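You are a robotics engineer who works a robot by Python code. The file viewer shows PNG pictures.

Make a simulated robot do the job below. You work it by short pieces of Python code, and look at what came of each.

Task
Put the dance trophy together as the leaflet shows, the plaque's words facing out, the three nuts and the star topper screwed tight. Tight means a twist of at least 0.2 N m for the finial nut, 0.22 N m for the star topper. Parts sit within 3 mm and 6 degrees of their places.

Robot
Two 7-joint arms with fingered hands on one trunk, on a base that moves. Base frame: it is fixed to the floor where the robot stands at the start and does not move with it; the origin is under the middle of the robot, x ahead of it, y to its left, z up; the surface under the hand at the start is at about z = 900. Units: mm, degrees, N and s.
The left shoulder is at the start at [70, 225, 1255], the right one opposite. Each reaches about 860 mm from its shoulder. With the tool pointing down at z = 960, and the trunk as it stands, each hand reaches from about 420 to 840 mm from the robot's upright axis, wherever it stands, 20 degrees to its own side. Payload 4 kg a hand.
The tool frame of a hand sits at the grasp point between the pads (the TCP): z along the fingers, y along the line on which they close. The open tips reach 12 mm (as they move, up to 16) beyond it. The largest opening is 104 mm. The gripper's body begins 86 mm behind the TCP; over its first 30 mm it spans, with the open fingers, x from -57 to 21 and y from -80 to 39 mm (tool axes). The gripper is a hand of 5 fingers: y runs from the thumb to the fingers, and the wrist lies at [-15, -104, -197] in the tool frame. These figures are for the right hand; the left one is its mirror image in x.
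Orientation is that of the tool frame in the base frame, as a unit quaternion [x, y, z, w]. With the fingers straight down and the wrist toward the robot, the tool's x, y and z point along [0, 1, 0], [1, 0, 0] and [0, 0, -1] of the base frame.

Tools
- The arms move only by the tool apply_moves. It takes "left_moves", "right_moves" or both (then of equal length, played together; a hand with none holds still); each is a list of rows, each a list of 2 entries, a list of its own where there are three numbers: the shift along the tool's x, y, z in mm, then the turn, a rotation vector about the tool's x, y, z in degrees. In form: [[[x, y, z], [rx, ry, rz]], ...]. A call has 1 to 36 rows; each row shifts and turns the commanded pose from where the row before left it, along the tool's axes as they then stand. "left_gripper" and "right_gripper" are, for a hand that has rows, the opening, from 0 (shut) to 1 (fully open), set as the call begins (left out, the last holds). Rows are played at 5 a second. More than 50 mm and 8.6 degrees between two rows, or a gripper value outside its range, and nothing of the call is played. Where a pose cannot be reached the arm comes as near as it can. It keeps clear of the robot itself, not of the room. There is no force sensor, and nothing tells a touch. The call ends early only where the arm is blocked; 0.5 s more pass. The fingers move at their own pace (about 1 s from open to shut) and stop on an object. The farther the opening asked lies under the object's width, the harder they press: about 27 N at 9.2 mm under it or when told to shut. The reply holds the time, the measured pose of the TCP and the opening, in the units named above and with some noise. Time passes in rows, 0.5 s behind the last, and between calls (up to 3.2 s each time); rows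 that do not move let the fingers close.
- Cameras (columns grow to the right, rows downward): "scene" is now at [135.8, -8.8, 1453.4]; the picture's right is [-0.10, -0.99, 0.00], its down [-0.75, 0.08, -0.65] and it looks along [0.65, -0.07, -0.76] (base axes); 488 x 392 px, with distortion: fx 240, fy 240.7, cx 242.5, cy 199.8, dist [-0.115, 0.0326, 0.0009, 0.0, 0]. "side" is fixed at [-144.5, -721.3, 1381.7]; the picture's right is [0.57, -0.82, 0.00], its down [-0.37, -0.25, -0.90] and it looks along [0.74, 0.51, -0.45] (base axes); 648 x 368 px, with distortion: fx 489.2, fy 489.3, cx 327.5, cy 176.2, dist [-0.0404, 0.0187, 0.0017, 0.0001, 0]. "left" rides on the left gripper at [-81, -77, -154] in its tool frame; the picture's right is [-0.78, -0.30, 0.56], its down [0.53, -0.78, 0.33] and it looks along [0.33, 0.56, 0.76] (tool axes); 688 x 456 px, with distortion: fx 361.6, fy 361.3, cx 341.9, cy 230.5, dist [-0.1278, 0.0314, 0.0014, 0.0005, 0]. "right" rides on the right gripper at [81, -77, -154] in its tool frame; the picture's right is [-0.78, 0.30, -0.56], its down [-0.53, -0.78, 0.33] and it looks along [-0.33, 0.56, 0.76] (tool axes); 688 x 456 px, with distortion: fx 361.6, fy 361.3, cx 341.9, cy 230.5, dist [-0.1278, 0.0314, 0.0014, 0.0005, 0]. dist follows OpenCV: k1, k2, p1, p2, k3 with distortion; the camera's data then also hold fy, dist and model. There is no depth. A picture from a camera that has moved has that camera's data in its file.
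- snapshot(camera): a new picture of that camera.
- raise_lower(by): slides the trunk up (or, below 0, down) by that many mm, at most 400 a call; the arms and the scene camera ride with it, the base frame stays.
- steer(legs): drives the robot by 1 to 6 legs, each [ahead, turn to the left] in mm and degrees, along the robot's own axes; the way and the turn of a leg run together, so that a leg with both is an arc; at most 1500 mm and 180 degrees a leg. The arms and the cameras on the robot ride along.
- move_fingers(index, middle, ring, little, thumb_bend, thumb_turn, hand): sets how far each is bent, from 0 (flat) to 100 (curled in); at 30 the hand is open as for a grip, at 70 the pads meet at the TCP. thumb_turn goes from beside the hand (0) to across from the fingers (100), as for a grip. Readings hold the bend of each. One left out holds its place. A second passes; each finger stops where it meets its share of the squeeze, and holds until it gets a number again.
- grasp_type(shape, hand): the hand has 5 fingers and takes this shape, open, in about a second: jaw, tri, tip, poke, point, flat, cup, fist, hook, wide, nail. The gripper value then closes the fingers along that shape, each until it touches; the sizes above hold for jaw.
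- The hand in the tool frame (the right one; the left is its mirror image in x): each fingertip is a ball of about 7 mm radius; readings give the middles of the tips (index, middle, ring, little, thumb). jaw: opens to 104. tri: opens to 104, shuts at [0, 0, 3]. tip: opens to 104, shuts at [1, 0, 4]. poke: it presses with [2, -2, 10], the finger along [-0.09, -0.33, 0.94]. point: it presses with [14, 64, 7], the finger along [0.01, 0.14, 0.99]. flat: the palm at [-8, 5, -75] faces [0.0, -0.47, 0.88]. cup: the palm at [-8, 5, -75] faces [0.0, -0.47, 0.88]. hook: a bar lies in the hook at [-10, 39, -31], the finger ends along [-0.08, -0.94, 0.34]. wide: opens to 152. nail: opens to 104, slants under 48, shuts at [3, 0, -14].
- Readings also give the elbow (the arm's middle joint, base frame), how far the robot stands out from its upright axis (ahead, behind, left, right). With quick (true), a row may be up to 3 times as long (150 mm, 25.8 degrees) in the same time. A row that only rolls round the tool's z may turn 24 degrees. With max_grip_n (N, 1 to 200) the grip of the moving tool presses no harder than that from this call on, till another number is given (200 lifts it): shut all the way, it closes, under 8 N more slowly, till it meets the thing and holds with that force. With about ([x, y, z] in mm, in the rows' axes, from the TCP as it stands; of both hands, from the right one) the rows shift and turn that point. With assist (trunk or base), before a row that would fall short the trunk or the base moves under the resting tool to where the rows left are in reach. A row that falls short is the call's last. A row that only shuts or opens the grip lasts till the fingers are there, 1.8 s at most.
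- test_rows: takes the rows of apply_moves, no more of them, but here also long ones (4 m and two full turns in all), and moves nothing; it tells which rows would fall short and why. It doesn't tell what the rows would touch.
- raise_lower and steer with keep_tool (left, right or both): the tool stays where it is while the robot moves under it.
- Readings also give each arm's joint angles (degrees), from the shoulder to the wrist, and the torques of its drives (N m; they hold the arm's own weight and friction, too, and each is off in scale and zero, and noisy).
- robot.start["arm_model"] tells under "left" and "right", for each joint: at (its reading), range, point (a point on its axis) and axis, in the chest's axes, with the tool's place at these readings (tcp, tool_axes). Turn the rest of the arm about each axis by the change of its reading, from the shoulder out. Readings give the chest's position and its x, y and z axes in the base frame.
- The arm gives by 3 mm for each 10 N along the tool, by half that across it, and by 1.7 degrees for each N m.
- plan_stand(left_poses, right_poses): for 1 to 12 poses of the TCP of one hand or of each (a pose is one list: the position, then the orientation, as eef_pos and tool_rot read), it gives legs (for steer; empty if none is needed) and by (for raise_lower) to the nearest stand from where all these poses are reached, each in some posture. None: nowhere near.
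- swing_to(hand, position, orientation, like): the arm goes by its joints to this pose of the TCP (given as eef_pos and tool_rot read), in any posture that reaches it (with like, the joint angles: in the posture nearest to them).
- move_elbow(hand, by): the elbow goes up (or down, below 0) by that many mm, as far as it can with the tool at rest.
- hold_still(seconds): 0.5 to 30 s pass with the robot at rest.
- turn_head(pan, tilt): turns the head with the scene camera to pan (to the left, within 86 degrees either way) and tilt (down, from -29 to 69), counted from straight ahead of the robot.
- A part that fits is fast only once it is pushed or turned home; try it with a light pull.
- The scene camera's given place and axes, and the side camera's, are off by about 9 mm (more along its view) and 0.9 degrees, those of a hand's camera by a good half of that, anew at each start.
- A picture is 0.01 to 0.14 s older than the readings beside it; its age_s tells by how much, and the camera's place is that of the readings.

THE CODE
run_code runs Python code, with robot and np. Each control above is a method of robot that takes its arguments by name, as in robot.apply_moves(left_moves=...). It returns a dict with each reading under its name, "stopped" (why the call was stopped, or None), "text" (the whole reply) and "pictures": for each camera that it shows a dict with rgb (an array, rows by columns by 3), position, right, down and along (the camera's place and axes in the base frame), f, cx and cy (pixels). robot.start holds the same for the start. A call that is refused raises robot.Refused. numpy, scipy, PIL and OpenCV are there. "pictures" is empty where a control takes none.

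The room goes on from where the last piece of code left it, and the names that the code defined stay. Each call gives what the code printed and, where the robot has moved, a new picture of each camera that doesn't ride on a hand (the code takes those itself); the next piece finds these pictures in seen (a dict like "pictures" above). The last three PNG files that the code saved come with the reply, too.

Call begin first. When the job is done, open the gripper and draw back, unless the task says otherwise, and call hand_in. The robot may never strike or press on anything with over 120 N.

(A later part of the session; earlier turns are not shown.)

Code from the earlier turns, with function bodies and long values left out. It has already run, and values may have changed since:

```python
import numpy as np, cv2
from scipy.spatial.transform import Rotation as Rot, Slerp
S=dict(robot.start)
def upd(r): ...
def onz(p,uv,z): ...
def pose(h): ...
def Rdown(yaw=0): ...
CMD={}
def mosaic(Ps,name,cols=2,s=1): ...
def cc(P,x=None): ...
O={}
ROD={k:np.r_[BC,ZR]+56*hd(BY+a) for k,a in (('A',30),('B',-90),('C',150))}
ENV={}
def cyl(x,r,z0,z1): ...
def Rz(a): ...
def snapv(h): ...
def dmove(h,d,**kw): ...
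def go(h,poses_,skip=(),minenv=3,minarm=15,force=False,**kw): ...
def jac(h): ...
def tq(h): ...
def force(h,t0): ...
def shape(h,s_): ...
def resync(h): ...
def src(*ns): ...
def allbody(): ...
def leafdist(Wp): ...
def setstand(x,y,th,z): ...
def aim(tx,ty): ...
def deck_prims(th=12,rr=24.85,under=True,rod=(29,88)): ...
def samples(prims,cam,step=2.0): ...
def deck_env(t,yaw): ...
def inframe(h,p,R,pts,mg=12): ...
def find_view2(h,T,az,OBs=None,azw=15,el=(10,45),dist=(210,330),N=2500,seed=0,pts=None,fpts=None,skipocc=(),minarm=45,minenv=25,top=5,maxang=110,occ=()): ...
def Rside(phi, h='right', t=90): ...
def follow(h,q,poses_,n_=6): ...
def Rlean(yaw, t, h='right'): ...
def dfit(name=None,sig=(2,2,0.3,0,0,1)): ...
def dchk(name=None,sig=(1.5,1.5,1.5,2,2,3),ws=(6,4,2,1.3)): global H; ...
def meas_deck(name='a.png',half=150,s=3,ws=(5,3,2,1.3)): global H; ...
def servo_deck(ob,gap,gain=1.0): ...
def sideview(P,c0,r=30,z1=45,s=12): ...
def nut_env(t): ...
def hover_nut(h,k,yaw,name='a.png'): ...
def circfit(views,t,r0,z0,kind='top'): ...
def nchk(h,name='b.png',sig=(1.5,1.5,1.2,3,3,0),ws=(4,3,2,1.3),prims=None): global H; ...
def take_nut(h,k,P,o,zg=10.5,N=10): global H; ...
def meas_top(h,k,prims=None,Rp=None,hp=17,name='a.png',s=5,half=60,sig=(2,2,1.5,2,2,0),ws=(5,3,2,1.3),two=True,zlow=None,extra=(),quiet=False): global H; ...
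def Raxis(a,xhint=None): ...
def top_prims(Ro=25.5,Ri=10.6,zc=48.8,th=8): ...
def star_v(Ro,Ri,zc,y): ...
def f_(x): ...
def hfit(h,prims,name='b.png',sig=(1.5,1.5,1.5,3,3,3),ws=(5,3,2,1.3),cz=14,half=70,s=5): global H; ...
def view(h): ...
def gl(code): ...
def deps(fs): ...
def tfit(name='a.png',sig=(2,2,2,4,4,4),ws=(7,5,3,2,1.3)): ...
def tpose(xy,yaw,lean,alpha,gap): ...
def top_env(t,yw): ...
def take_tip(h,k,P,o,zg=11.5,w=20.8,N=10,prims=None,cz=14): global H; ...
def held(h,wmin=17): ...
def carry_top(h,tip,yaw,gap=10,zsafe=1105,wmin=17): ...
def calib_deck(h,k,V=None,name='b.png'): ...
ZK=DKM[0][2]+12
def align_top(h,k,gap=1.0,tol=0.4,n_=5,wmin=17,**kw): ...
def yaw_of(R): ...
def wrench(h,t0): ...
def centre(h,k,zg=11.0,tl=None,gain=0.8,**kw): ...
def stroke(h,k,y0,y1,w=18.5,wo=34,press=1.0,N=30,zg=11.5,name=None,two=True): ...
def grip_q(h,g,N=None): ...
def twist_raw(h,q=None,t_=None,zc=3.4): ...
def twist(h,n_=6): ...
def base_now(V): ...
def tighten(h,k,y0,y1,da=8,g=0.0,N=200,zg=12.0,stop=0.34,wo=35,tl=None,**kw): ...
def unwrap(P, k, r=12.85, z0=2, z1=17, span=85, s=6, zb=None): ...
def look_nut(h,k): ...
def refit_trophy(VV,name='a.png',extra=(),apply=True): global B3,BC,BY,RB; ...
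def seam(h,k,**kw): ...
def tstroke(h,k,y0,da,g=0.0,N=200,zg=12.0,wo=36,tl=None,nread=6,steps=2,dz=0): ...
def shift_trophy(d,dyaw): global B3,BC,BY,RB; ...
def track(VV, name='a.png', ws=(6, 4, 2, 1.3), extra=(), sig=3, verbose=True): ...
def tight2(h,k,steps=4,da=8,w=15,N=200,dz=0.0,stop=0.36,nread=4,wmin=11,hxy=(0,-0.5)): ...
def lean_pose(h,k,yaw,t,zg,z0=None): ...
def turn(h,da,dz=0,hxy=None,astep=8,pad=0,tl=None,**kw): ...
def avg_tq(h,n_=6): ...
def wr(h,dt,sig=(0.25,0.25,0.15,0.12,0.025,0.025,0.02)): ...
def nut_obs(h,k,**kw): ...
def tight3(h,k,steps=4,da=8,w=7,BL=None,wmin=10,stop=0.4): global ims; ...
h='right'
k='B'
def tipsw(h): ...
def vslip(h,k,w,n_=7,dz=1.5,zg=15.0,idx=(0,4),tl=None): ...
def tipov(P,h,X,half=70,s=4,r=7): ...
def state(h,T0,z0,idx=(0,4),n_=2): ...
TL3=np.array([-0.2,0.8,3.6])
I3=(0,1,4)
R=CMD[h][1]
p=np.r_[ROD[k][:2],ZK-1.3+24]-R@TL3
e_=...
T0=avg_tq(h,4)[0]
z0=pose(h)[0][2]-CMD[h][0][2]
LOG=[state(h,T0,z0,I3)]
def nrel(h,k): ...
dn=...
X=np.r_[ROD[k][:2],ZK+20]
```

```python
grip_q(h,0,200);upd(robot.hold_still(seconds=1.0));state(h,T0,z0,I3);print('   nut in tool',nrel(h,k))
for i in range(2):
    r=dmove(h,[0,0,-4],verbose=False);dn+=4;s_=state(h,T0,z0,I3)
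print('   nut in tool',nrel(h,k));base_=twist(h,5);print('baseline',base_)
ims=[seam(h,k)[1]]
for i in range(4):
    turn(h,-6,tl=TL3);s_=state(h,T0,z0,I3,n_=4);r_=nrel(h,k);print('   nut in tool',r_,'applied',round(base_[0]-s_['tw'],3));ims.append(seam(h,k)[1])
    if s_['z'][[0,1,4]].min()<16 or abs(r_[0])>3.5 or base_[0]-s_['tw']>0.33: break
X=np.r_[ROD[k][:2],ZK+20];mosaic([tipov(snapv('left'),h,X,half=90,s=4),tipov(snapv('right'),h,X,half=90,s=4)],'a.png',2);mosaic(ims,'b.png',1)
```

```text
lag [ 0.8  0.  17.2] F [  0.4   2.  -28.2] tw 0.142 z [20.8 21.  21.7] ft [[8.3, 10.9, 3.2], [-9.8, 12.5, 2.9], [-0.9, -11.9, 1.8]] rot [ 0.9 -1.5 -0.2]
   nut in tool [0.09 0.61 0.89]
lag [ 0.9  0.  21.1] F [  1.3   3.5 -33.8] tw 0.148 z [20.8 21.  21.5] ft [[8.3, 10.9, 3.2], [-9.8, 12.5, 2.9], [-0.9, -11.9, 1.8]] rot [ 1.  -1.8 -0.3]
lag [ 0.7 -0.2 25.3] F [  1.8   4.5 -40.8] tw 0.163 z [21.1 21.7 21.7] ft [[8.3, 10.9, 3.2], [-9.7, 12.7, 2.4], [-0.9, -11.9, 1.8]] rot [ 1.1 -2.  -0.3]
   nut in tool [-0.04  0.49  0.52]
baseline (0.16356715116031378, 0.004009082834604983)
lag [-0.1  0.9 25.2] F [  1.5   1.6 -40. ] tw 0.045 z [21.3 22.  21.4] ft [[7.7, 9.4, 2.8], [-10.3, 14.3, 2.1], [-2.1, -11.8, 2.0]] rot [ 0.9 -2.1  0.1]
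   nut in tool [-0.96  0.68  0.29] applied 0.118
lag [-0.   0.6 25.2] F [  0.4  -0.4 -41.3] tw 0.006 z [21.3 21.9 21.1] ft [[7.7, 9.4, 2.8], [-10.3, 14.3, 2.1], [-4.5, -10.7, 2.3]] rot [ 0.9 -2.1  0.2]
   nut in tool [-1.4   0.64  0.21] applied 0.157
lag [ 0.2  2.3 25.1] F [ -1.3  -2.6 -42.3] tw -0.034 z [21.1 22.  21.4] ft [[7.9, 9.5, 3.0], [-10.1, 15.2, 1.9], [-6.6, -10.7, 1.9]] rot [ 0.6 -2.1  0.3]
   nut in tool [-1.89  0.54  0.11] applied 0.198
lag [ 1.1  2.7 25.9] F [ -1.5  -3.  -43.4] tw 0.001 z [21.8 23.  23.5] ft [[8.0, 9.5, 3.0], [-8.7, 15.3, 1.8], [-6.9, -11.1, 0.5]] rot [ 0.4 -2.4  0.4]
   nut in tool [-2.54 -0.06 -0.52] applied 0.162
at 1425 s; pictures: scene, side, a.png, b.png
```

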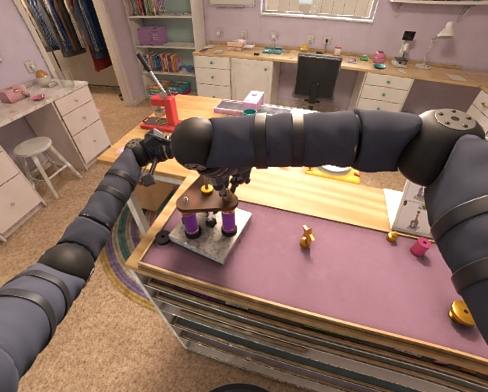

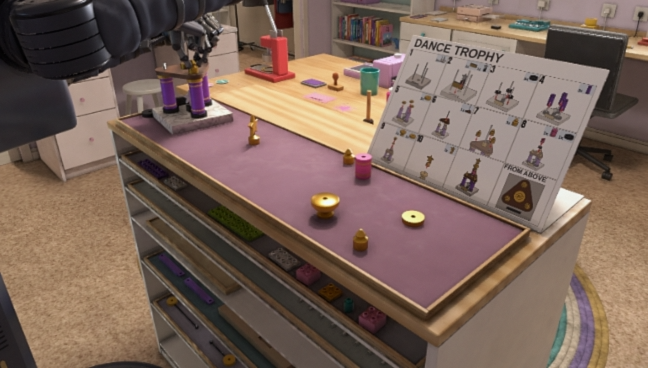

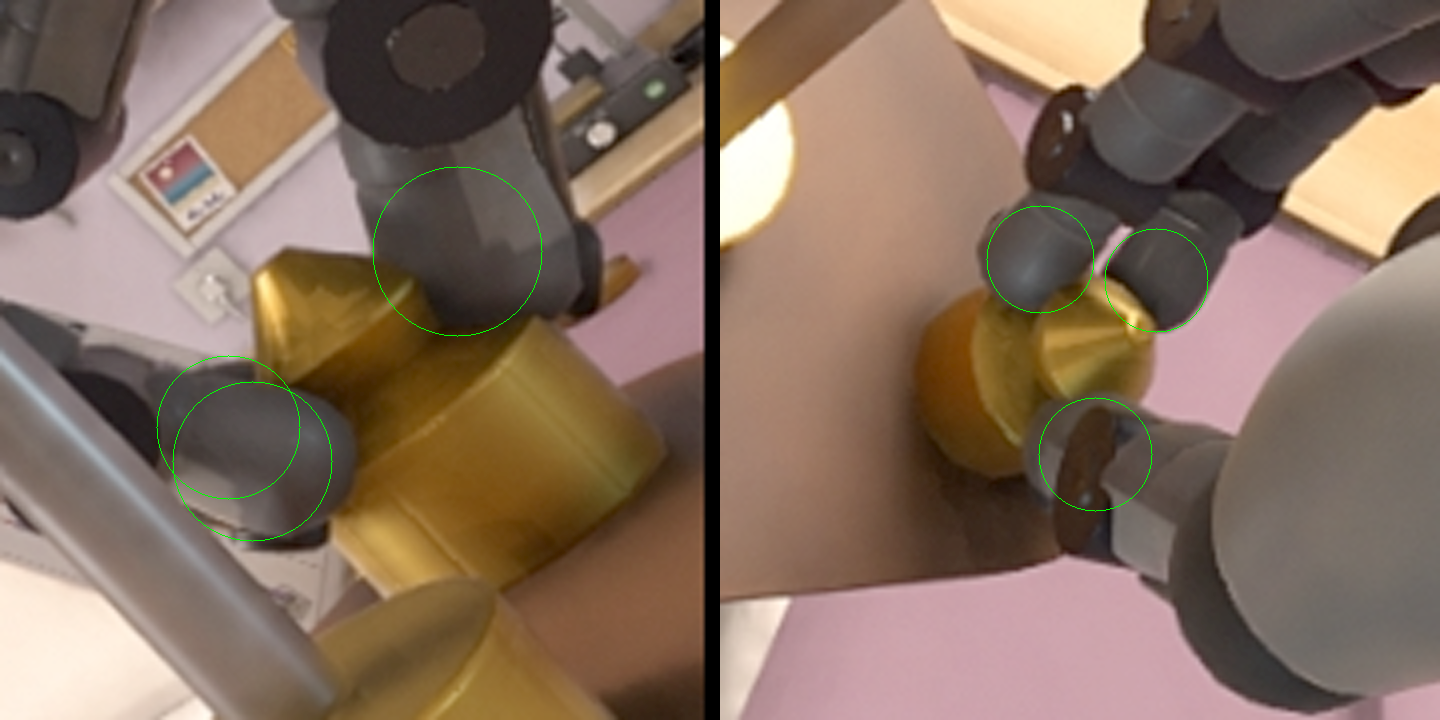

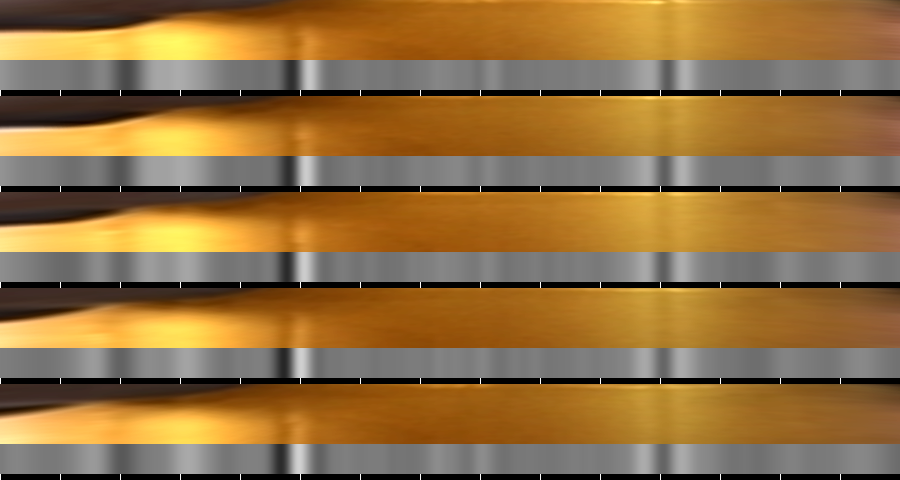

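```python
turn(h,10,tl=TL3);dmove(h,[0,0,dn-1],step=6,verbose=False,pad=1);grip_q(h,40/104);dmove(h,[0,0,32],step=10,pad=1)
resync(h);grip_q(h,22/104);upd(robot.hold_still(seconds=0.5));print(S[h+'_fingertips'],S[h+'_bend'])
def mf(h,**kw):
    r=upd(robot.move_fingers(hand=h,**kw));print(kw,'->',S[h+'_fingertips'][0],S[h+'_fingertips'][1],S[h+'_fingertips'][4],S[h+'_bend'],S[h+'_shape'],r['stopped']);return r
r=mf(h,thumb_turn=95);print(r['text'][:900])
mf(h,thumb_turn=90);mf(h,thumb_turn=80);mf(h,thumb_bend=70);mf(h,index=70,middle=70);mf(h,thumb_bend=80);mf(h,thumb_bend=60,index=60,middle=60,thumb_turn=100);
```

```text
right at [ 668.5  266.7 1110.2] err [ 0.86  0.25 -0.75] [-0.04 -0.13  0.04] w 40.8 t 1430.0
[[8.2, 17.3, 4.1], [-7.9, 18.4, 4.4], [-24.7, -7.4, -56.8], [-35.6, -8.4, -62.2], [0.4, -18.6, 3.7]] [61.0, 62.0, 95.0, 96.0, 62.0, 100.0]
{'thumb_turn': 95} -> [8.2, 17.3, 4.1] [-7.9, 18.4, 4.4] [7.8, -19.0, 4.5] [61.0, 62.0, 95.0, 96.0, 63.0, 98.0] fingers None
time_s: 1432.9
left_eef_pos: [802.3, 287.4, 1093.8]
left_tool_rot: [0.87, 0.074, 0.134, 0.469]
left_gripper_width: 96.0
left_shape: fist
left_bend: [100.0, 100.0, 100.0, 100.0, 86.0, 85.0]
left_fingertips: [[-5.3, -4.8, -57.6], [9.9, -7.0, -57.3], [24.5, -10.1, -61.9], [37.3, -9.8, -67.1], [-19.6, 18.2, -19.6]]
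left_joint angles: [49.6, 22.0, -25.2, 60.2, 123.8, -66.8, -88.3]
left_joint torques: [14.38, 1.95, 3.77, 7.12, 1.0, 0.3, 0.08]
left_elbow: [452.4, 539.7, 1066.2]
right_eef_pos: [668.5, 266.9, 1109.8]
right_tool_rot: [0.76, 0.649, -0.004, 0.0]
right_gripper_width: 22.3
right_shape: fingers
right_bend: [61.0, 62.0, 95.0, 96.0, 63.0, 98.0]
right_fingertips: [[8.2, 17.3, 4.1], [-7.9, 18.4, 4.4], [-24.7, -7.4, -56.8], [-35.6, -8.4, -62.2], [7.8, -19.0, 4.5]]
right_joint angles: [102.7, 6.2, -93.7, 94.5, 66.1, -91.8, 97.4]
right_joint torques: [18.8, 0.65, 6.33, -0.32, -0.66, -0.11, -0
{'thumb_turn': 90} -> [8.2, 17.3, 4.1] [-7.9, 18.4, 4.4] [12.4, -21.5, 3.5] [61.0, 62.0, 95.0, 96.0, 63.0, 94.0] fingers None
{'thumb_turn': 80} -> [8.2, 17.3, 4.1] [-7.9, 18.4, 4.4] [25.4, -20.8, 0.5] [61.0, 62.0, 95.0, 96.0, 62.0, 85.0] fingers None
{'thumb_bend': 70} -> [8.2, 17.3, 4.1] [-7.9, 18.4, 4.4] [25.0, -11.5, 2.1] [61.0, 62.0, 95.0, 96.0, 72.0, 85.0] fingers None
{'index': 70, 'middle': 70} -> [6.0, 6.5, 5.0] [-10.4, 7.0, 4.1] [25.0, -11.5, 2.1] [69.0, 70.0, 95.0, 96.0, 71.0, 85.0] fingers None
{'thumb_bend': 80} -> [5.6, 7.1, 3.5] [-10.4, 7.0, 4.1] [24.1, 8.9, -5.1] [69.0, 70.0, 95.0, 96.0, 81.0, 88.0] fingers None
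{'thumb_bend': 60, 'index': 60, 'middle': 60, 'thumb_turn': 100} -> [5.9, 19.9, 3.9] [-10.6, 19.5, 4.7] [0.0, -20.8, 2.8] [60.0, 60.0, 95.0, 96.0, 60.0, 100.0] fingers None
at 1438 s; pictures: scene, side
```

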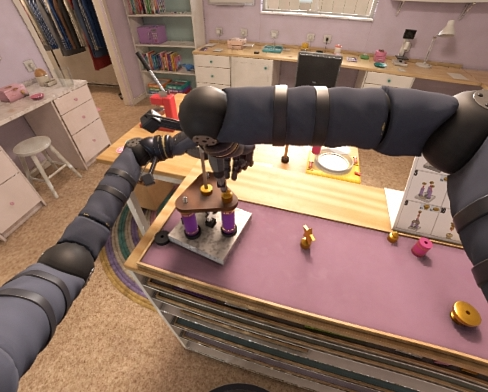

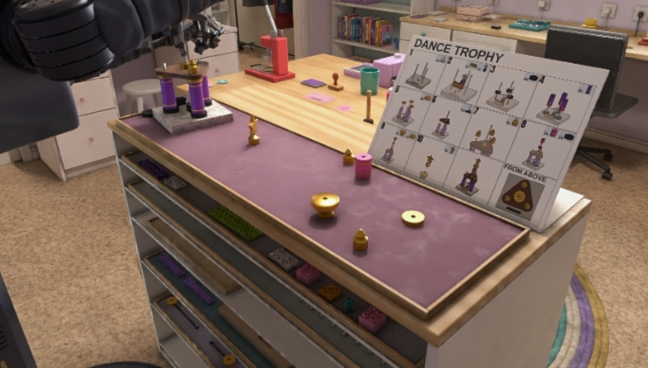

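```python
mf(h,thumb_bend=54,index=54,middle=54,thumb_turn=100)
TLF=np.array([-2.0,0.8,3.8]);R=Rdown(20);p=np.r_[ROD[k][:2],ZK-1.3+11.5]-R@TLF
go(h,[(p+[0,0,45],Rz(8)@R),(p+[0,0,40],R),(p,R)],pad=1,step=12,minenv=0.5)
for i in range(2): ob,e_=centre(h,k,11.5,tl=TLF)
print(e_)
def nrel(h,k,zg=11.5):
    ob=nut_obs(h,k);return ob['P']['TR'].T@(ob['rel']+[0,0,zg])
T0=avg_tq(h,4)[0];z0=pose(h)[0][2]-CMD[h][0][2];b_=state(h,T0,z0,I3,n_=5)['tw']
mf(h,thumb_bend=62,index=62,middle=62);mf(h,thumb_bend=70,index=70,middle=70);s_=state(h,T0,z0,I3,n_=4);print('   nut in tool',nrel(h,k),'applied',round(b_-s_['tw'],3))
ims=[seam(h,k)[1]]
turn(h,-6,tl=TLF);s_=state(h,T0,z0,I3,n_=4);print('   nut in tool',nrel(h,k),'applied',round(b_-s_['tw'],3))
mf(h,thumb_turn=97);s_=state(h,T0,z0,I3,n_=4);print('   nut in tool',nrel(h,k),'applied',round(b_-s_['tw'],3));ims.append(seam(h,k)[1])
X=np.r_[ROD[k][:2],ZK+14];mosaic([tipov(snapv('left'),h,X,half=90,s=4),tipov(snapv('right'),h,X,half=90,s=4)],'a.png',2)
```

```text
{'thumb_bend': 54, 'index': 54, 'middle': 54, 'thumb_turn': 100} -> [6.3, 28.2, 4.0] [-11.3, 27.7, 3.7] [-0.2, -28.6, 3.0] [54.0, 54.0, 95.0, 96.0, 54.0, 100.0] fingers None
path (3.0, 'deck') 54 right at [ 664.   268.4 1066.4] err [-2.55  0.01 -0.66] [-0.06  0.32  0.11] w 41.6 t 1442.9
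[ 0.32 -0.21 -0.18]
lag [-1.8 -0.4  0. ] F [ 0.2  0.  -0.3] tw 0.091 z [11.1 11.4 12.4] ft [[6.3, 28.2, 4.0], [-11.3, 27.7, 3.7], [-0.2, -28.6, 3.0]] rot [-0.1  0.3  0.1]
{'thumb_bend': 62, 'index': 62, 'middle': 62} -> [7.4, 17.0, 4.0] [-10.8, 17.7, 4.0] [0.4, -18.4, 2.5] [62.0, 61.0, 95.0, 96.0, 61.0, 100.0] fingers None
{'thumb_bend': 70, 'index': 70, 'middle': 70} -> [7.7, 12.7, 5.2] [-13.3, 9.9, 7.3] [-0.1, -12.9, 4.3] [64.0, 64.0, 95.0, 96.0, 69.0, 100.0] fingers None
lag [-3.4 -3.8  0.6] F [ 2.   5.5 -8.2] tw 0.062 z [10.8  9.5 12.9] ft [[9.4, 13.6, 6.1], [-13.4, 6.2, 7.4], [0.5, -12.3, 4.0]] rot [-0.1  0.3  0. ]
   nut in tool [1.54 3.69 4.92] applied 0.029
lag [-3.2 -2.   1. ] F [ 2.8  5.  -5. ] tw 0.079 z [ 8.9 10.2 12.5] ft [[10.6, 15.6, 7.1], [-12.8, -0.4, 5.9], [0.2, -10.2, 3.6]] rot [-0.1  0.2  0.1]
   nut in tool [-0.13  1.81  5.36] applied 0.011
{'thumb_turn': 97} -> [9.9, 14.7, 7.3] [-12.5, -1.2, 5.9] [3.0, -10.4, 4.4] [60.0, 71.0, 95.0, 96.0, 70.0, 100.0] fingers None
lag [-1.7 -2.2  0.5] F [ 1.2  4.5 -4.1] tw 0.1 z [ 8.4  9.9 11.4] ft [[9.9, 14.7, 7.3], [-12.5, -1.2, 5.9], [3.0, -10.4, 4.4]] rot [-0.2  0.1 -0.1]
   nut in tool [-0.36  1.12  5.06] applied -0.009
at 1458 s; pictures: scene, side, a.png
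```

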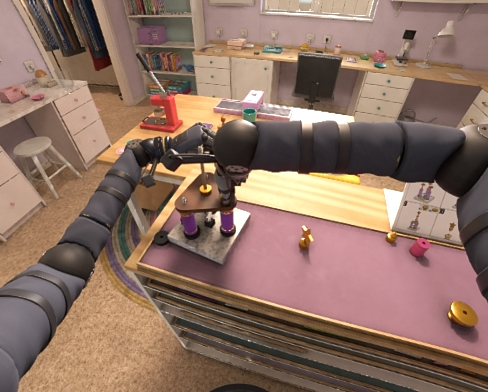

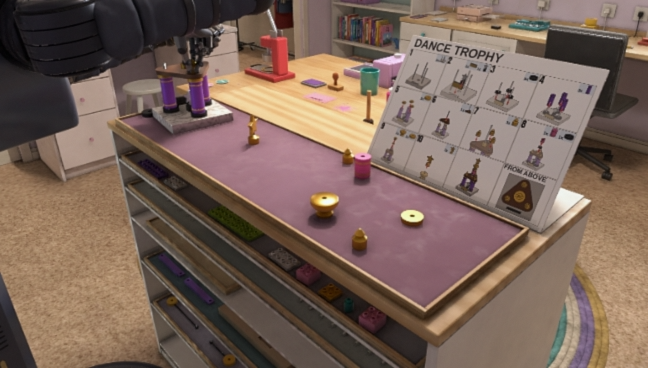

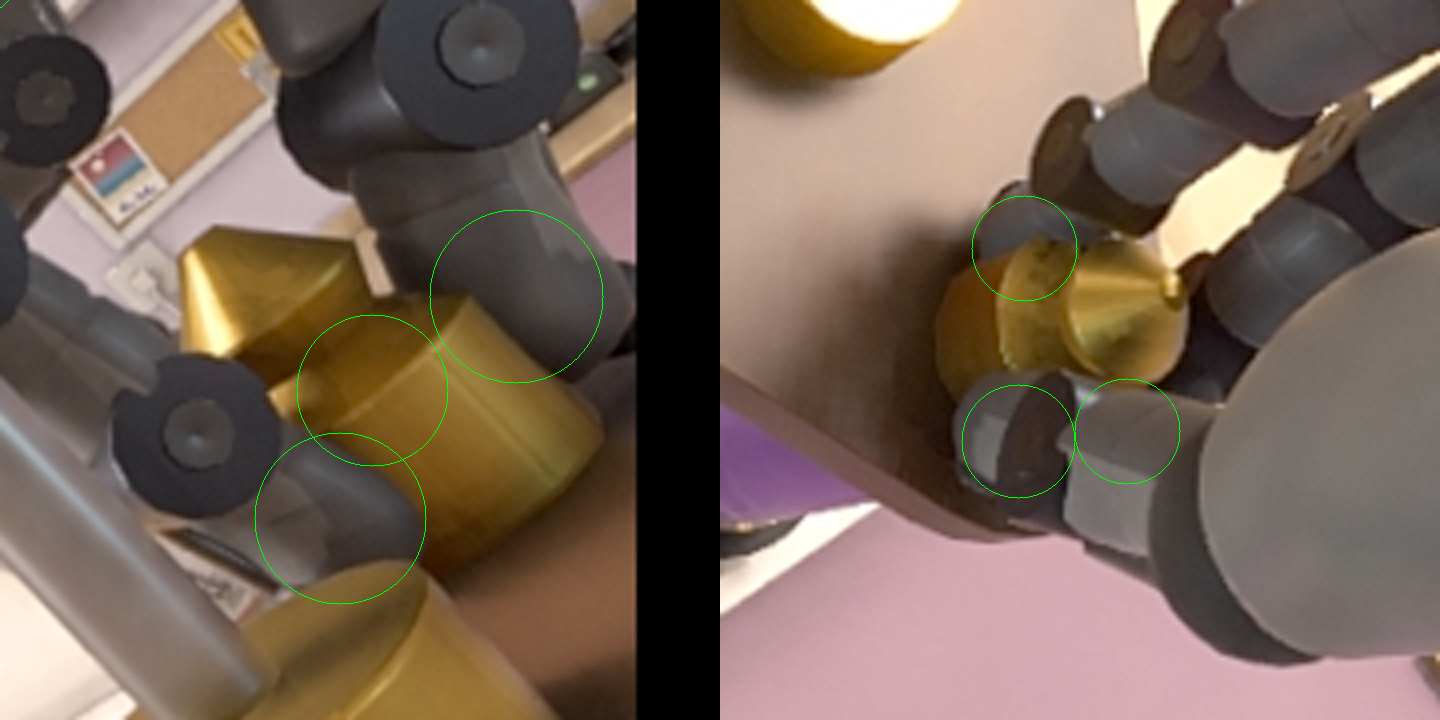

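```python
mf(h,thumb_bend=65,middle=64,thumb_turn=100);mf(h,thumb_bend=60,middle=59,index=58);mf(h,thumb_bend=54,index=54,middle=54)
resync(h);dmove(h,[0,0,40],step=10,pad=1);resync(h);resync('left')
o=track([snapv('right'),snapv('left')],name='a.png',sig=2)
```

```text
{'thumb_bend': 65, 'middle': 64, 'thumb_turn': 100} -> [10.3, 16.2, 6.7] [-12.4, 15.6, 4.6] [0.3, -15.5, 3.1] [58.0, 63.0, 95.0, 96.0, 65.0, 100.0] fingers None
{'thumb_bend': 60, 'middle': 59, 'index': 58} -> [6.1, 23.2, 3.8] [-10.8, 22.5, 4.0] [0.0, -21.2, 2.5] [57.0, 59.0, 95.0, 96.0, 60.0, 100.0] fingers None
{'thumb_bend': 54, 'index': 54, 'middle': 54} -> [6.8, 28.6, 4.2] [-11.2, 27.9, 3.5] [0.2, -29.4, 3.1] [54.0, 54.0, 95.0, 96.0, 55.0, 100.0] fingers None
right at [ 667.4  267.2 1106.8] err [ 0.26 -1.2  -0.81] [-0.17  0.06  0.09] w 41.8 t 1464.0
cams [[-0.66, -0.32, -1.75], [0.52, -0.16, 0.8]]
base t [688.87 322.32 933.61] d [ 1.26  3.08  0.01 -0.    0.    0.44] sd [0.42 0.41 0.08 0.   0.   0.06] inl [(0, 180, 242), (1, 52, 68)]
deck t [ 687.55  321.16 1041.07] d [ 0.31  2.27  0.01  0.   -0.    0.93] sd [0.41 0.41 0.08 0.   0.   0.09] inl [(0, 190, 261), (1, 65, 76)]
trophy at [688.87 322.32] -20.07 deck rel [-1.32 -1.16]
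at 1464 s; pictures: scene, side, a.png
```

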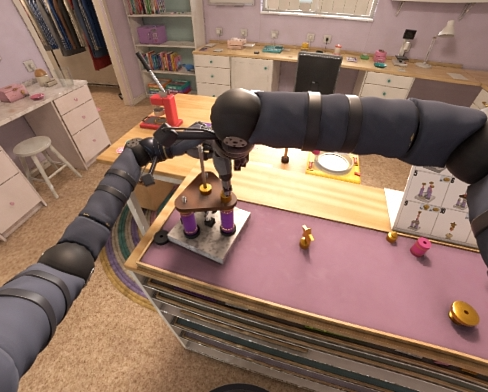

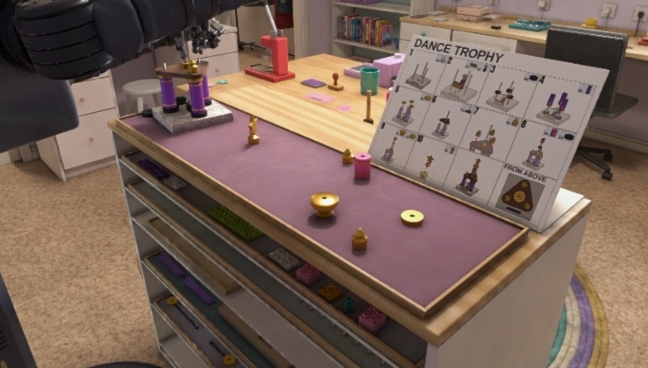

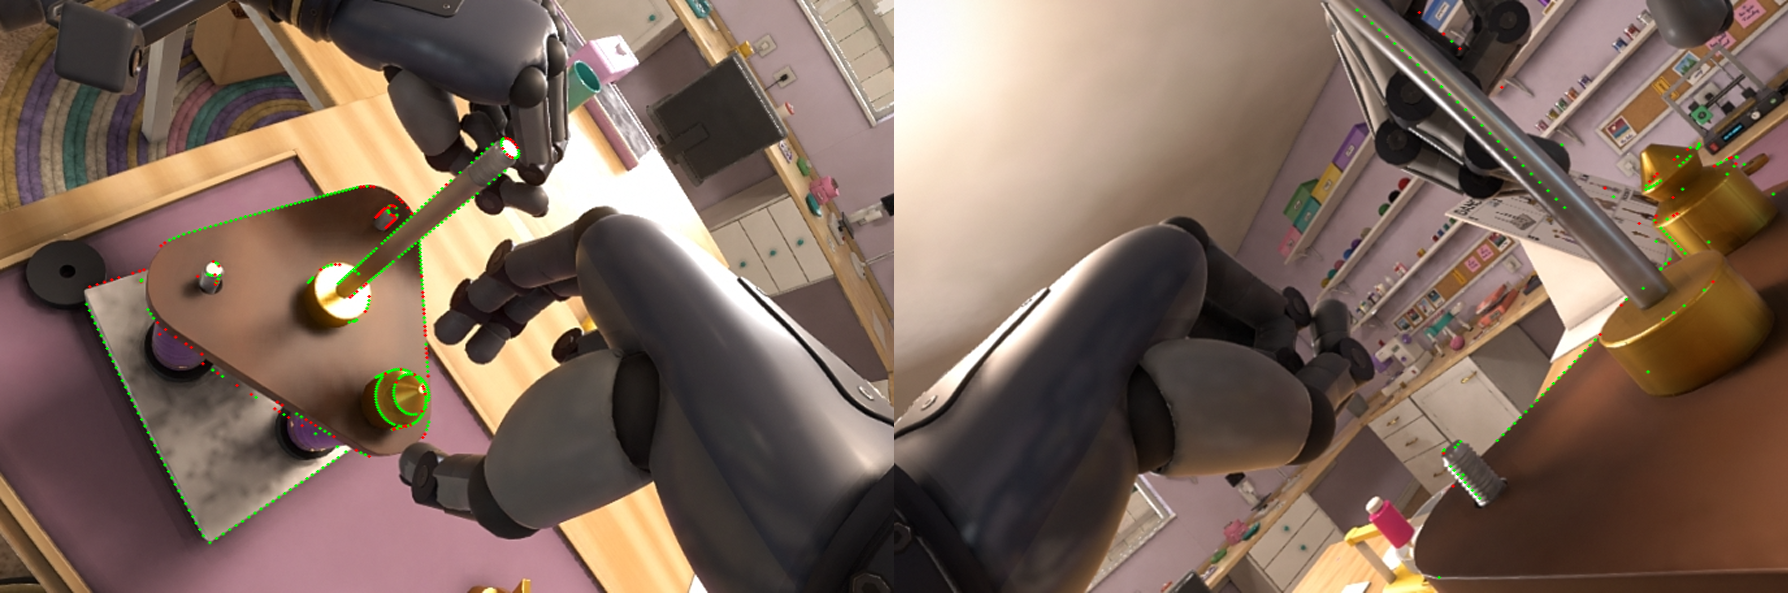

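```python
VV=[snapv('right'),snapv('left')]
o=track(VV,name='a.png',sig=4,ws=(12,9,6,4,2,1.3));o=track(VV,name='a.png',sig=3,ws=(8,6,4,2,1.3))
print(onz(cc(VV[0]),(66/1.3,270/1.3),920))
```

```text
cams [[-0.6, 0.08, 0.22], [0.5, -0.09, 1.16]]
base t [690.24 322.11 933.46] d [ 1.37 -0.21 -0.14 -0.    0.   -0.02] sd [0.43 0.42 0.07 0.   0.   0.05] inl [(0, 209, 227), (1, 101, 131)]
deck t [ 690.67  321.42 1041.16] d [ 3.12  0.26  0.1   0.   -0.    0.15] sd [0.42 0.42 0.07 0.   0.   0.05] inl [(0, 353, 396), (1, 153, 182)]
trophy at [690.24 322.11] -20.09 deck rel [ 0.43 -0.69]
cams [[-0.56, 0.08, 0.22], [0.55, -0.08, 1.16]]
base t [690.29 322.1  933.46] d [ 0.05 -0.   -0.14 -0.    0.   -0.  ] sd [0.42 0.42 0.07 0.   0.   0.05] inl [(0, 211, 229), (1, 101, 131)]
deck t [ 690.72  321.42 1041.16] d [ 0.05 -0.    0.1   0.   -0.    0.  ] sd [0.42 0.42 0.07 0.   0.   0.06] inl [(0, 349, 393), (1, 154, 182)]
trophy at [690.29 322.1 ] -20.09 deck rel [ 0.43 -0.69]
[644.66 451.89 920.  ]
at 1464 s; pictures: a.png
```

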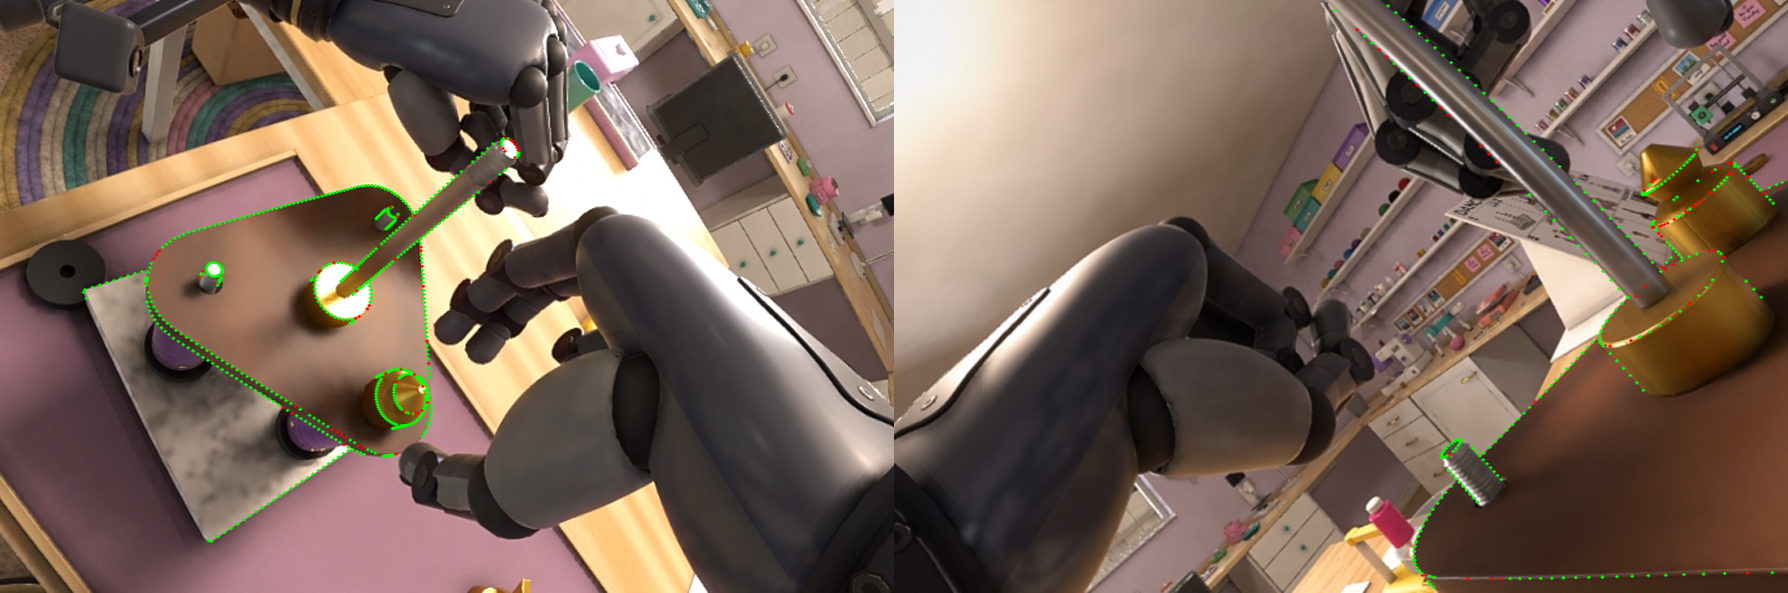

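```python
O['kL']=np.r_[644.7,451.9,920];ENV['kL']=[cyl(O['kL'],22,908,920)]
dmove(h,[0,0,8],verbose=False);shape(h,'tri');grip_q(h,36/104)
R=Rdown(20);p=np.r_[ROD[k][:2],ZK-1.3+24]-R@TL3;go(h,[(p+[0,0,30],Rz(8)@R),(p+[0,0,25],R),(p,R)],pad=1,step=10,minenv=1)
for i in range(2): ob,e_=centre(h,k,24,tl=TL3)
print(e_)
T0=avg_tq(h,4)[0];z0=pose(h)[0][2]-CMD[h][0][2];state(h,T0,z0,I3)
grip_q(h,8/104,200);dn=0
for i in range(3): dmove(h,[0,0,-10],step=4,verbose=False);dn+=10;state(h,T0,z0,I3,n_=1)
b_=state(h,T0,z0,I3,n_=6)['tw'];print('   nut in tool',nrel(h,k,24));ims=[seam(h,k)[1]]
def rep(n_=4):
    s_=state(h,T0,z0,I3,n_=n_);r_=nrel(h,k,24);d=s_['ft'][list(I3),:2]-r_[:2]
    print('   nut in tool',r_,'ang',np.round(np.degrees(np.arctan2(d[:,1],d[:,0]))),'rho',np.round(np.linalg.norm(d,axis=1),1),'APPLIED',round(b_-s_['tw'],3));ims.append(seam(h,k)[1]);return s_
rep(1);turn(h,-7,tl=TL3);rep();mf(h,thumb_turn=98);rep();turn(h,-7,tl=TL3);rep();mf(h,thumb_turn=96);rep()
mosaic(ims,'b.png',1)
```

```text
path (5.7, 'nB') 42 right at [ 668.5  269.6 1077.7] err [-1.74  0.17 -1.66] [0.   0.   0.36] w 35.6 t 1470.2
[-0.26 -0.04  0.42]
lag [-0.6  1.7  0. ] F [ 0.1 -0.2  0.1] tw 0.096 z [22.8 22.  23.3] ft [[9.5, 24.6, 3.6], [-9.5, 25.3, 4.4], [-0.3, -25.6, 3.1]] rot [0.  0.  0.4]
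lag [0.1 0.4 8.5] F [  0.1  -1.1 -11. ] tw 0.066 z [21.5 21.5 22.9] ft [[8.9, 9.9, 3.6], [-9.1, 14.2, 3.6], [-0.5, -12.7, 1.9]] rot [ 0.4 -0.7  0.5]
lag [ 0.6  2.2 17.5] F [ -0.    0.6 -25.3] tw 0.0 z [20.1 22.3 21.3] ft [[8.1, 10.3, 4.1], [-10.8, 14.0, 1.9], [-0.9, -12.6, 2.3]] rot [ 0.7 -1.2  0.1]
lag [ 0.6  2.4 27. ] F [  1.2   3.1 -41.7] tw 0.073 z [19.7 21.9 20.7] ft [[8.1, 10.3, 4.1], [-10.8, 14.0, 1.9], [-0.9, -12.6, 2.3]] rot [ 1.  -1.5  0. ]
lag [ 0.8  0.4 26.7] F [  1.3   3.7 -41.4] tw 0.094 z [21.2 21.6 21.1] ft [[7.6, 10.2, 2.4], [-9.6, 14.2, 1.9], [-0.8, -13.6, 1.6]] rot [ 0.9 -1.5 -0. ]
   nut in tool [-1.1  -0.67 -0.34]
lag [ 0.8  0.4 26.7] F [  1.3   3.7 -41.1] tw 0.079 z [20.7 21.6 21.4] ft [[7.6, 10.1, 2.8], [-9.4, 14.2, 1.9], [-0.8, -14.1, 1.3]] rot [ 0.9 -1.5 -0. ]
   nut in tool [-1.1  -0.65 -0.34] ang [ 51. 119. -89.] rho [13.8 17.  13.5] APPLIED 0.015
lag [ 0.3  2.5 26.8] F [  1.6   0.7 -40.3] tw -0.023 z [21.7 21.7 21. ] ft [[8.1, 9.1, 1.9], [-9.4, 14.2, 1.9], [-2.9, -13.8, 1.8]] rot [ 0.8 -1.6  0.2]
   nut in tool [-1.72 -0.62 -0.48] ang [ 45. 117. -95.] rho [13.8 16.7 13.2] APPLIED 0.116
{'thumb_turn': 98} -> [8.3, 12.2, 2.8] [-9.1, 13.1, 2.8] [7.3, -11.9, 1.9] [67.0, 66.0, 97.0, 98.0, 63.0, 98.0] fingers None
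lag [-0.1  2.  15.6] F [  2.   -0.9 -21.1] tw 0.197 z [9.2 8.7 9.7] ft [[8.3, 12.2, 2.8], [-9.4, 13.3, 3.3], [7.3, -11.9, 1.9]] rot [ 0.3 -0.9 -0.1]
   nut in tool [ -2.38   1.97 -12.15] ang [ 44. 122. -55.] rho [14.8 13.3 16.9] APPLIED -0.103
lag [-0.4  2.7 15.3] F [ -0.1  -1.9 -22.5] tw 0.005 z [9.3 7.9 9.7] ft [[8.3, 12.2, 2.8], [-9.2, 16.2, 4.1], [7.2, -9.6, 2.0]] rot [ 0.9 -1.1  0.5]
   nut in tool [ -4.88   0.51 -12.62] ang [ 42. 105. -40.] rho [17.6 16.3 15.8] APPLIED 0.089
{'thumb_turn': 96} -> [9.4, 11.3, 2.2] [-9.8, 14.9, 4.7] [10.4, -9.8, 2.4] [67.0, 64.0, 97.0, 98.0, 64.0, 96.0] fingers None
lag [ 0.3  0.5 14.3] F [ -1.1  -1.9 -21.4] tw 0.002 z [8.7 6.3 8.7] ft [[9.3, 11.4, 2.4], [-9.8, 14.9, 4.7], [9.8, -10.2, 2.0]] rot [ 0.7 -1.1  0.3]
   nut in tool [ -2.65  -0.62 -13.48] ang [ 45. 115. -38.] rho [17.  17.1 15.7] APPLIED 0.091
at 1512 s; pictures: scene, side, b.png
```

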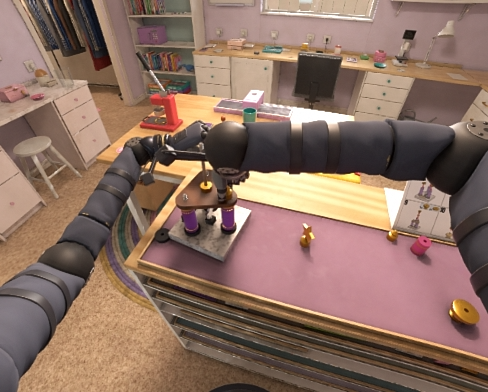

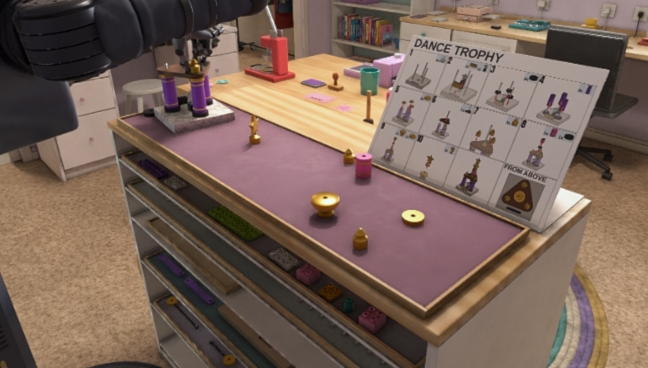

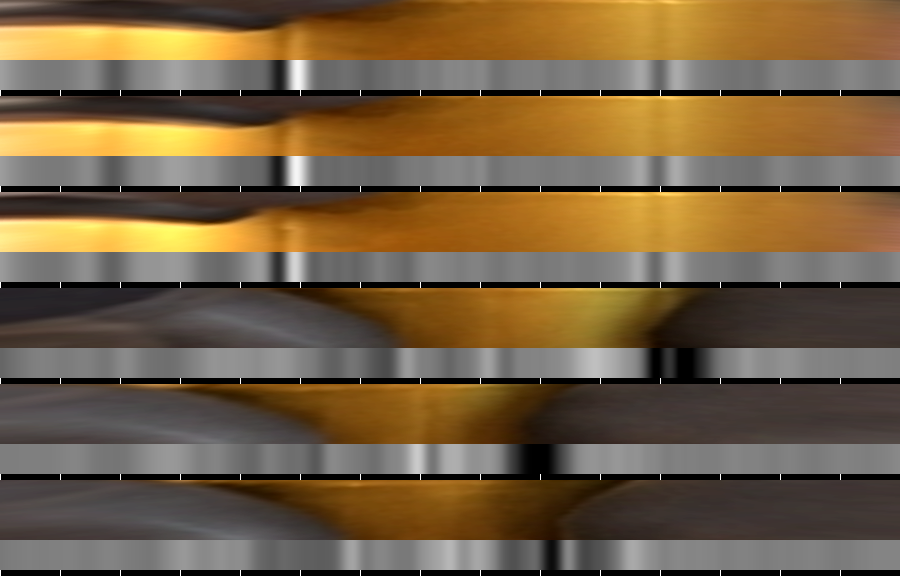

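```python
dmove(h,[0,0,15],step=5,verbose=False,pad=1);mf(h,thumb_bend=54,index=54,middle=54);resync(h);dmove(h,[0,0,45],step=10,pad=1);resync(h);resync('left')
o=track([snapv('right'),snapv('left')],name='a.png',sig=3,ws=(10,7,4,2,1.3))
mf(h,middle=95,ring=95,little=95,index=62,thumb_bend=62,thumb_turn=100);mf(h,thumb_turn=95);mf(h,thumb_turn=90);mf(h,index=66,thumb_bend=66);mf(h,index=56,thumb_bend=56);
```

```text
{'thumb_bend': 54, 'index': 54, 'middle': 54} -> [5.5, 28.3, 3.8] [-11.2, 28.1, 3.6] [5.0, -29.8, 3.3] [54.0, 54.0, 97.0, 98.0, 53.0, 98.0] fingers None
right at [ 669.4  269.6 1108.8] err [-2.46 -0.09 -1.66] [-0.07  0.12 -0.09] w 42.8 t 1519.5
cams [[-1.42, 0.77, 0.1], [1.16, -0.81, -0.89]]
base t [693.2  322.25 933.47] d [ 2.91  0.14 -0.13 -0.    0.   -0.16] sd [0.42 0.42 0.07 0.   0.   0.05] inl [(0, 216, 230), (1, 44, 73)]
deck t [ 694.23  322.21 1041.21] d [ 3.5   0.79  0.15  0.   -0.   -0.67] sd [0.42 0.42 0.07 0.   0.   0.06] inl [(0, 363, 385), (1, 96, 112)]
trophy at [693.2  322.25] -20.24 deck rel [ 1.03 -0.03]
{'middle': 95, 'ring': 95, 'little': 95, 'index': 62, 'thumb_bend': 62, 'thumb_turn': 100} -> [5.9, 17.2, 3.4] [-9.8, -12.4, -20.3] [0.2, -18.7, 2.5] [62.0, 82.0, 95.0, 95.0, 63.0, 100.0] fingers None
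{'thumb_turn': 95} -> [5.9, 17.2, 3.4] [-9.8, -14.0, -44.3] [5.5, -18.9, 2.8] [62.0, 92.0, 95.0, 95.0, 62.0, 98.0] fingers None
{'thumb_turn': 90} -> [5.9, 17.2, 3.4] [-10.0, -12.3, -49.5] [12.5, -20.3, 2.7] [62.0, 95.0, 95.0, 95.0, 62.0, 94.0] fingers None
{'index': 66, 'thumb_bend': 66} -> [6.0, 11.7, 4.0] [-10.0, -12.3, -49.5] [13.2, -14.9, 2.4] [66.0, 95.0, 95.0, 95.0, 66.0, 94.0] fingers None
{'index': 56, 'thumb_bend': 56} -> [5.6, 24.7, 4.1] [-10.0, -12.3, -49.5] [14.3, -27.5, 3.4] [56.0, 95.0, 95.0, 95.0, 57.0, 93.0] fingers None
at 1525 s; pictures: scene, side, a.png
```

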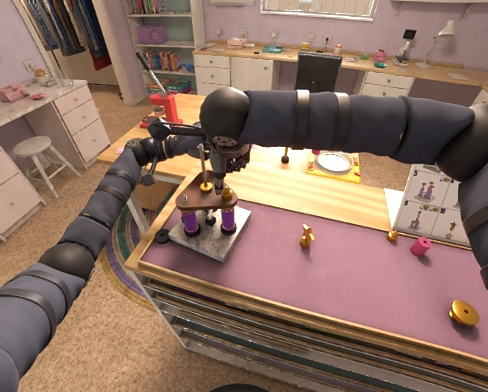

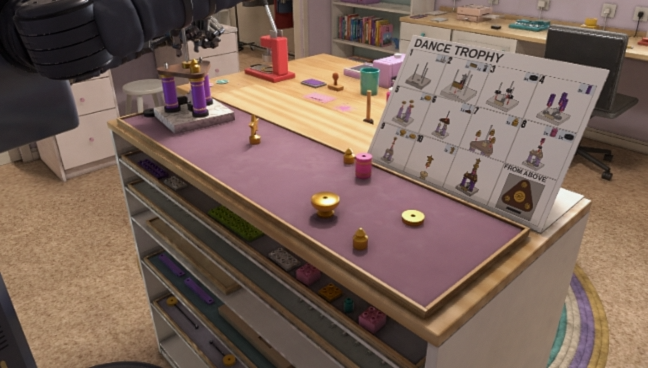

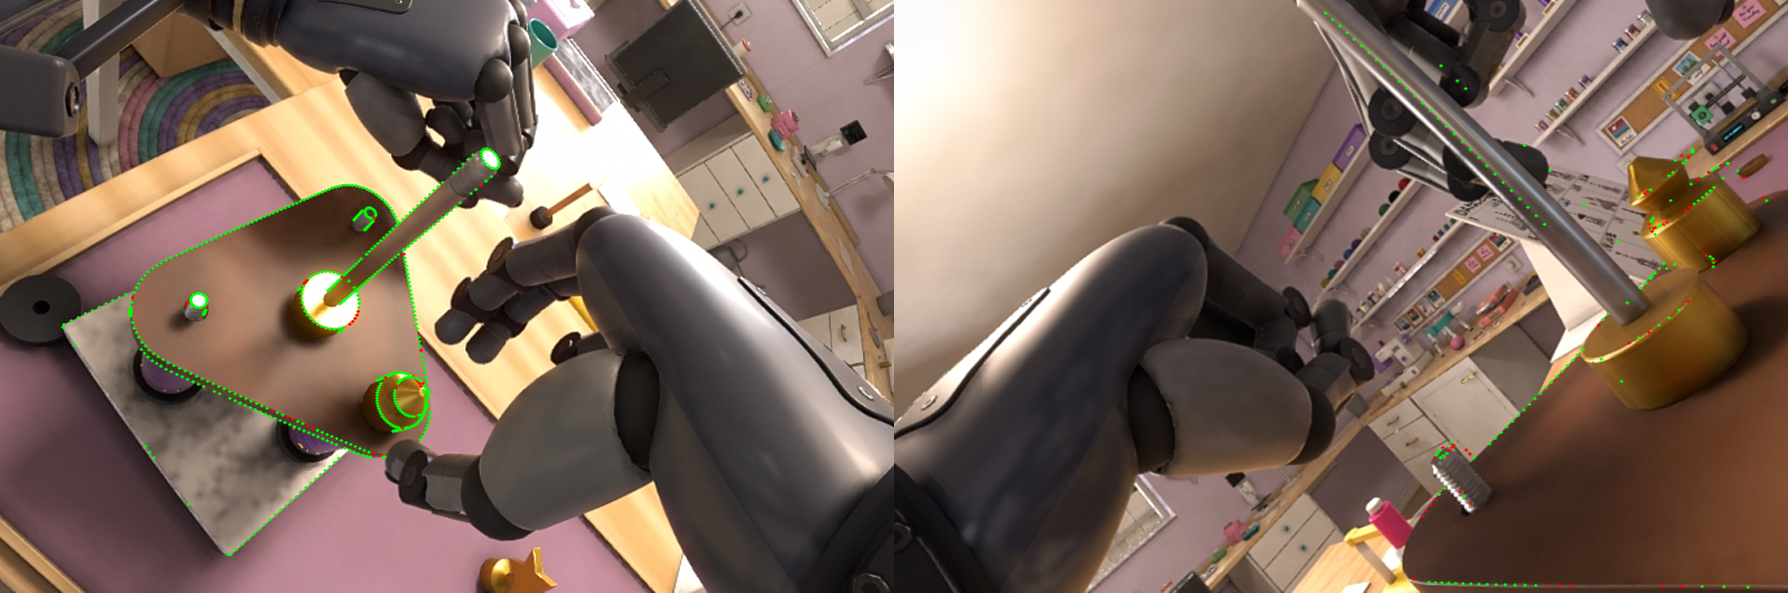

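```python
def retrack(n_=2,name='a.png',V=None):
    V=[snapv('right'),snapv('left')] if V is None else V
    track(V[:1],name=None,sig=4,ws=(12,9,6,4,2,1.3),verbose=False)
    return track(V,name=name,sig=3,ws=(14,10,7,4,2,1.3))
o=retrack()
TLB=np.array([9.2,-1.3,3.2]);R=Rdown(22);p=np.r_[ROD[k][:2],ZK-1.3+12]-R@TLB
mf(h,thumb_turn=91)
go(h,[(p+[0,0,45],Rz(8)@R),(p+[0,0,40],R),(p,R)],pad=1,step=12,minenv=0.5)
for i in range(2): ob,e_=centre(h,k,12,tl=TLB)
print(e_);I2=(0,4)
T0=avg_tq(h,4)[0];z0=pose(h)[0][2]-CMD[h][0][2];b_=state(h,T0,z0,I2,n_=5)['tw'];ims=[seam(h,k)[1]]
def rep2(n_=3):
    tw=[twist_raw(h)[0]]
    for i in range(n_-1): upd(robot.hold_still(seconds=0.5));tw.append(twist_raw(h)[0])
    r_=nrel(h,k,12);ft=np.array(S[h+'_fingertips'])[[0,4]];d=ft[:,:2]-r_[:2]
    print('   applied',np.round(b_-np.array(tw),3),'F',np.round(force(h,T0),1),'ft',ft.tolist(),'nut',r_,'ang',np.round(np.degrees(np.arctan2(d[:,1],d[:,0]))),'rho',np.round(np.linalg.norm(d,axis=1),1));return r_
mf(h,index=62,thumb_bend=62);rep2(1);mf(h,index=65,thumb_bend=65);rep2()
```

```text
trophy at [694.49 321.55] -20.21 deck rel [ 1.19 -0.05]
cams [[0.28, -0.06, 0.1], [-0.31, 0.07, 0.04]]
base t [694.99 321.46 933.49] d [ 0.5  -0.09 -0.11 -0.    0.    0.07] sd [0.42 0.42 0.07 0.   0.   0.05] inl [(0, 203, 223), (1, 106, 130)]
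deck t [ 696.02  321.43 1041.17] d [ 0.34 -0.06  0.11  0.   -0.    0.03] sd [0.42 0.42 0.07 0.   0.   0.06] inl [(0, 346, 377), (1, 149, 171)]
trophy at [694.99 321.46] -20.14 deck rel [ 1.03 -0.03]
{'thumb_turn': 91} -> [5.6, 24.7, 4.1] [-10.0, -12.3, -49.5] [12.6, -28.1, 2.4] [56.0, 95.0, 95.0, 95.0, 57.0, 94.0] fingers None
path (2.9, 'deck') 43 right at [ 680.9  261.2 1067.3] err [0.54 0.35 0.34] [0.32 0.06 0.43] w 38.5 t 1529.3
[-0.14 -1.   -0.08]
lag [-0.7 -0.5  0. ] F [-0.   0.1 -0. ] tw 0.095 z [10.3 12. ] ft [[5.6, 24.7, 4.1], [12.6, -28.1, 2.4]] rot [0.3 0.1 0.4]
{'index': 62, 'thumb_bend': 62} -> [5.4, 17.9, 3.7] [-10.0, -12.3, -49.5] [12.1, -20.2, 3.2] [62.0, 95.0, 95.0, 95.0, 62.0, 94.0] fingers None
   applied [0.01] F [-0.3 -0.  -0.1] ft [[5.4, 17.9, 3.7], [12.1, -20.2, 3.2]] nut [ 9.79 -0.55  3.29] ang [103. -83.] rho [19.  19.8]
{'index': 65, 'thumb_bend': 65} -> [4.1, 17.4, 5.1] [-10.0, -12.3, -49.5] [12.1, -16.0, 2.4] [60.0, 95.0, 95.0, 95.0, 64.0, 95.0] fingers None
   applied [0.06 0.1  0.11] F [2.2 1.  0.1] ft [[4.1, 17.4, 5.1], [12.1, -16.0, 2.4]] nut [9.7  1.22 2.88] ang [109. -82.] rho [17.1 17.4]
at 1537 s; pictures: scene, side, a.png
```

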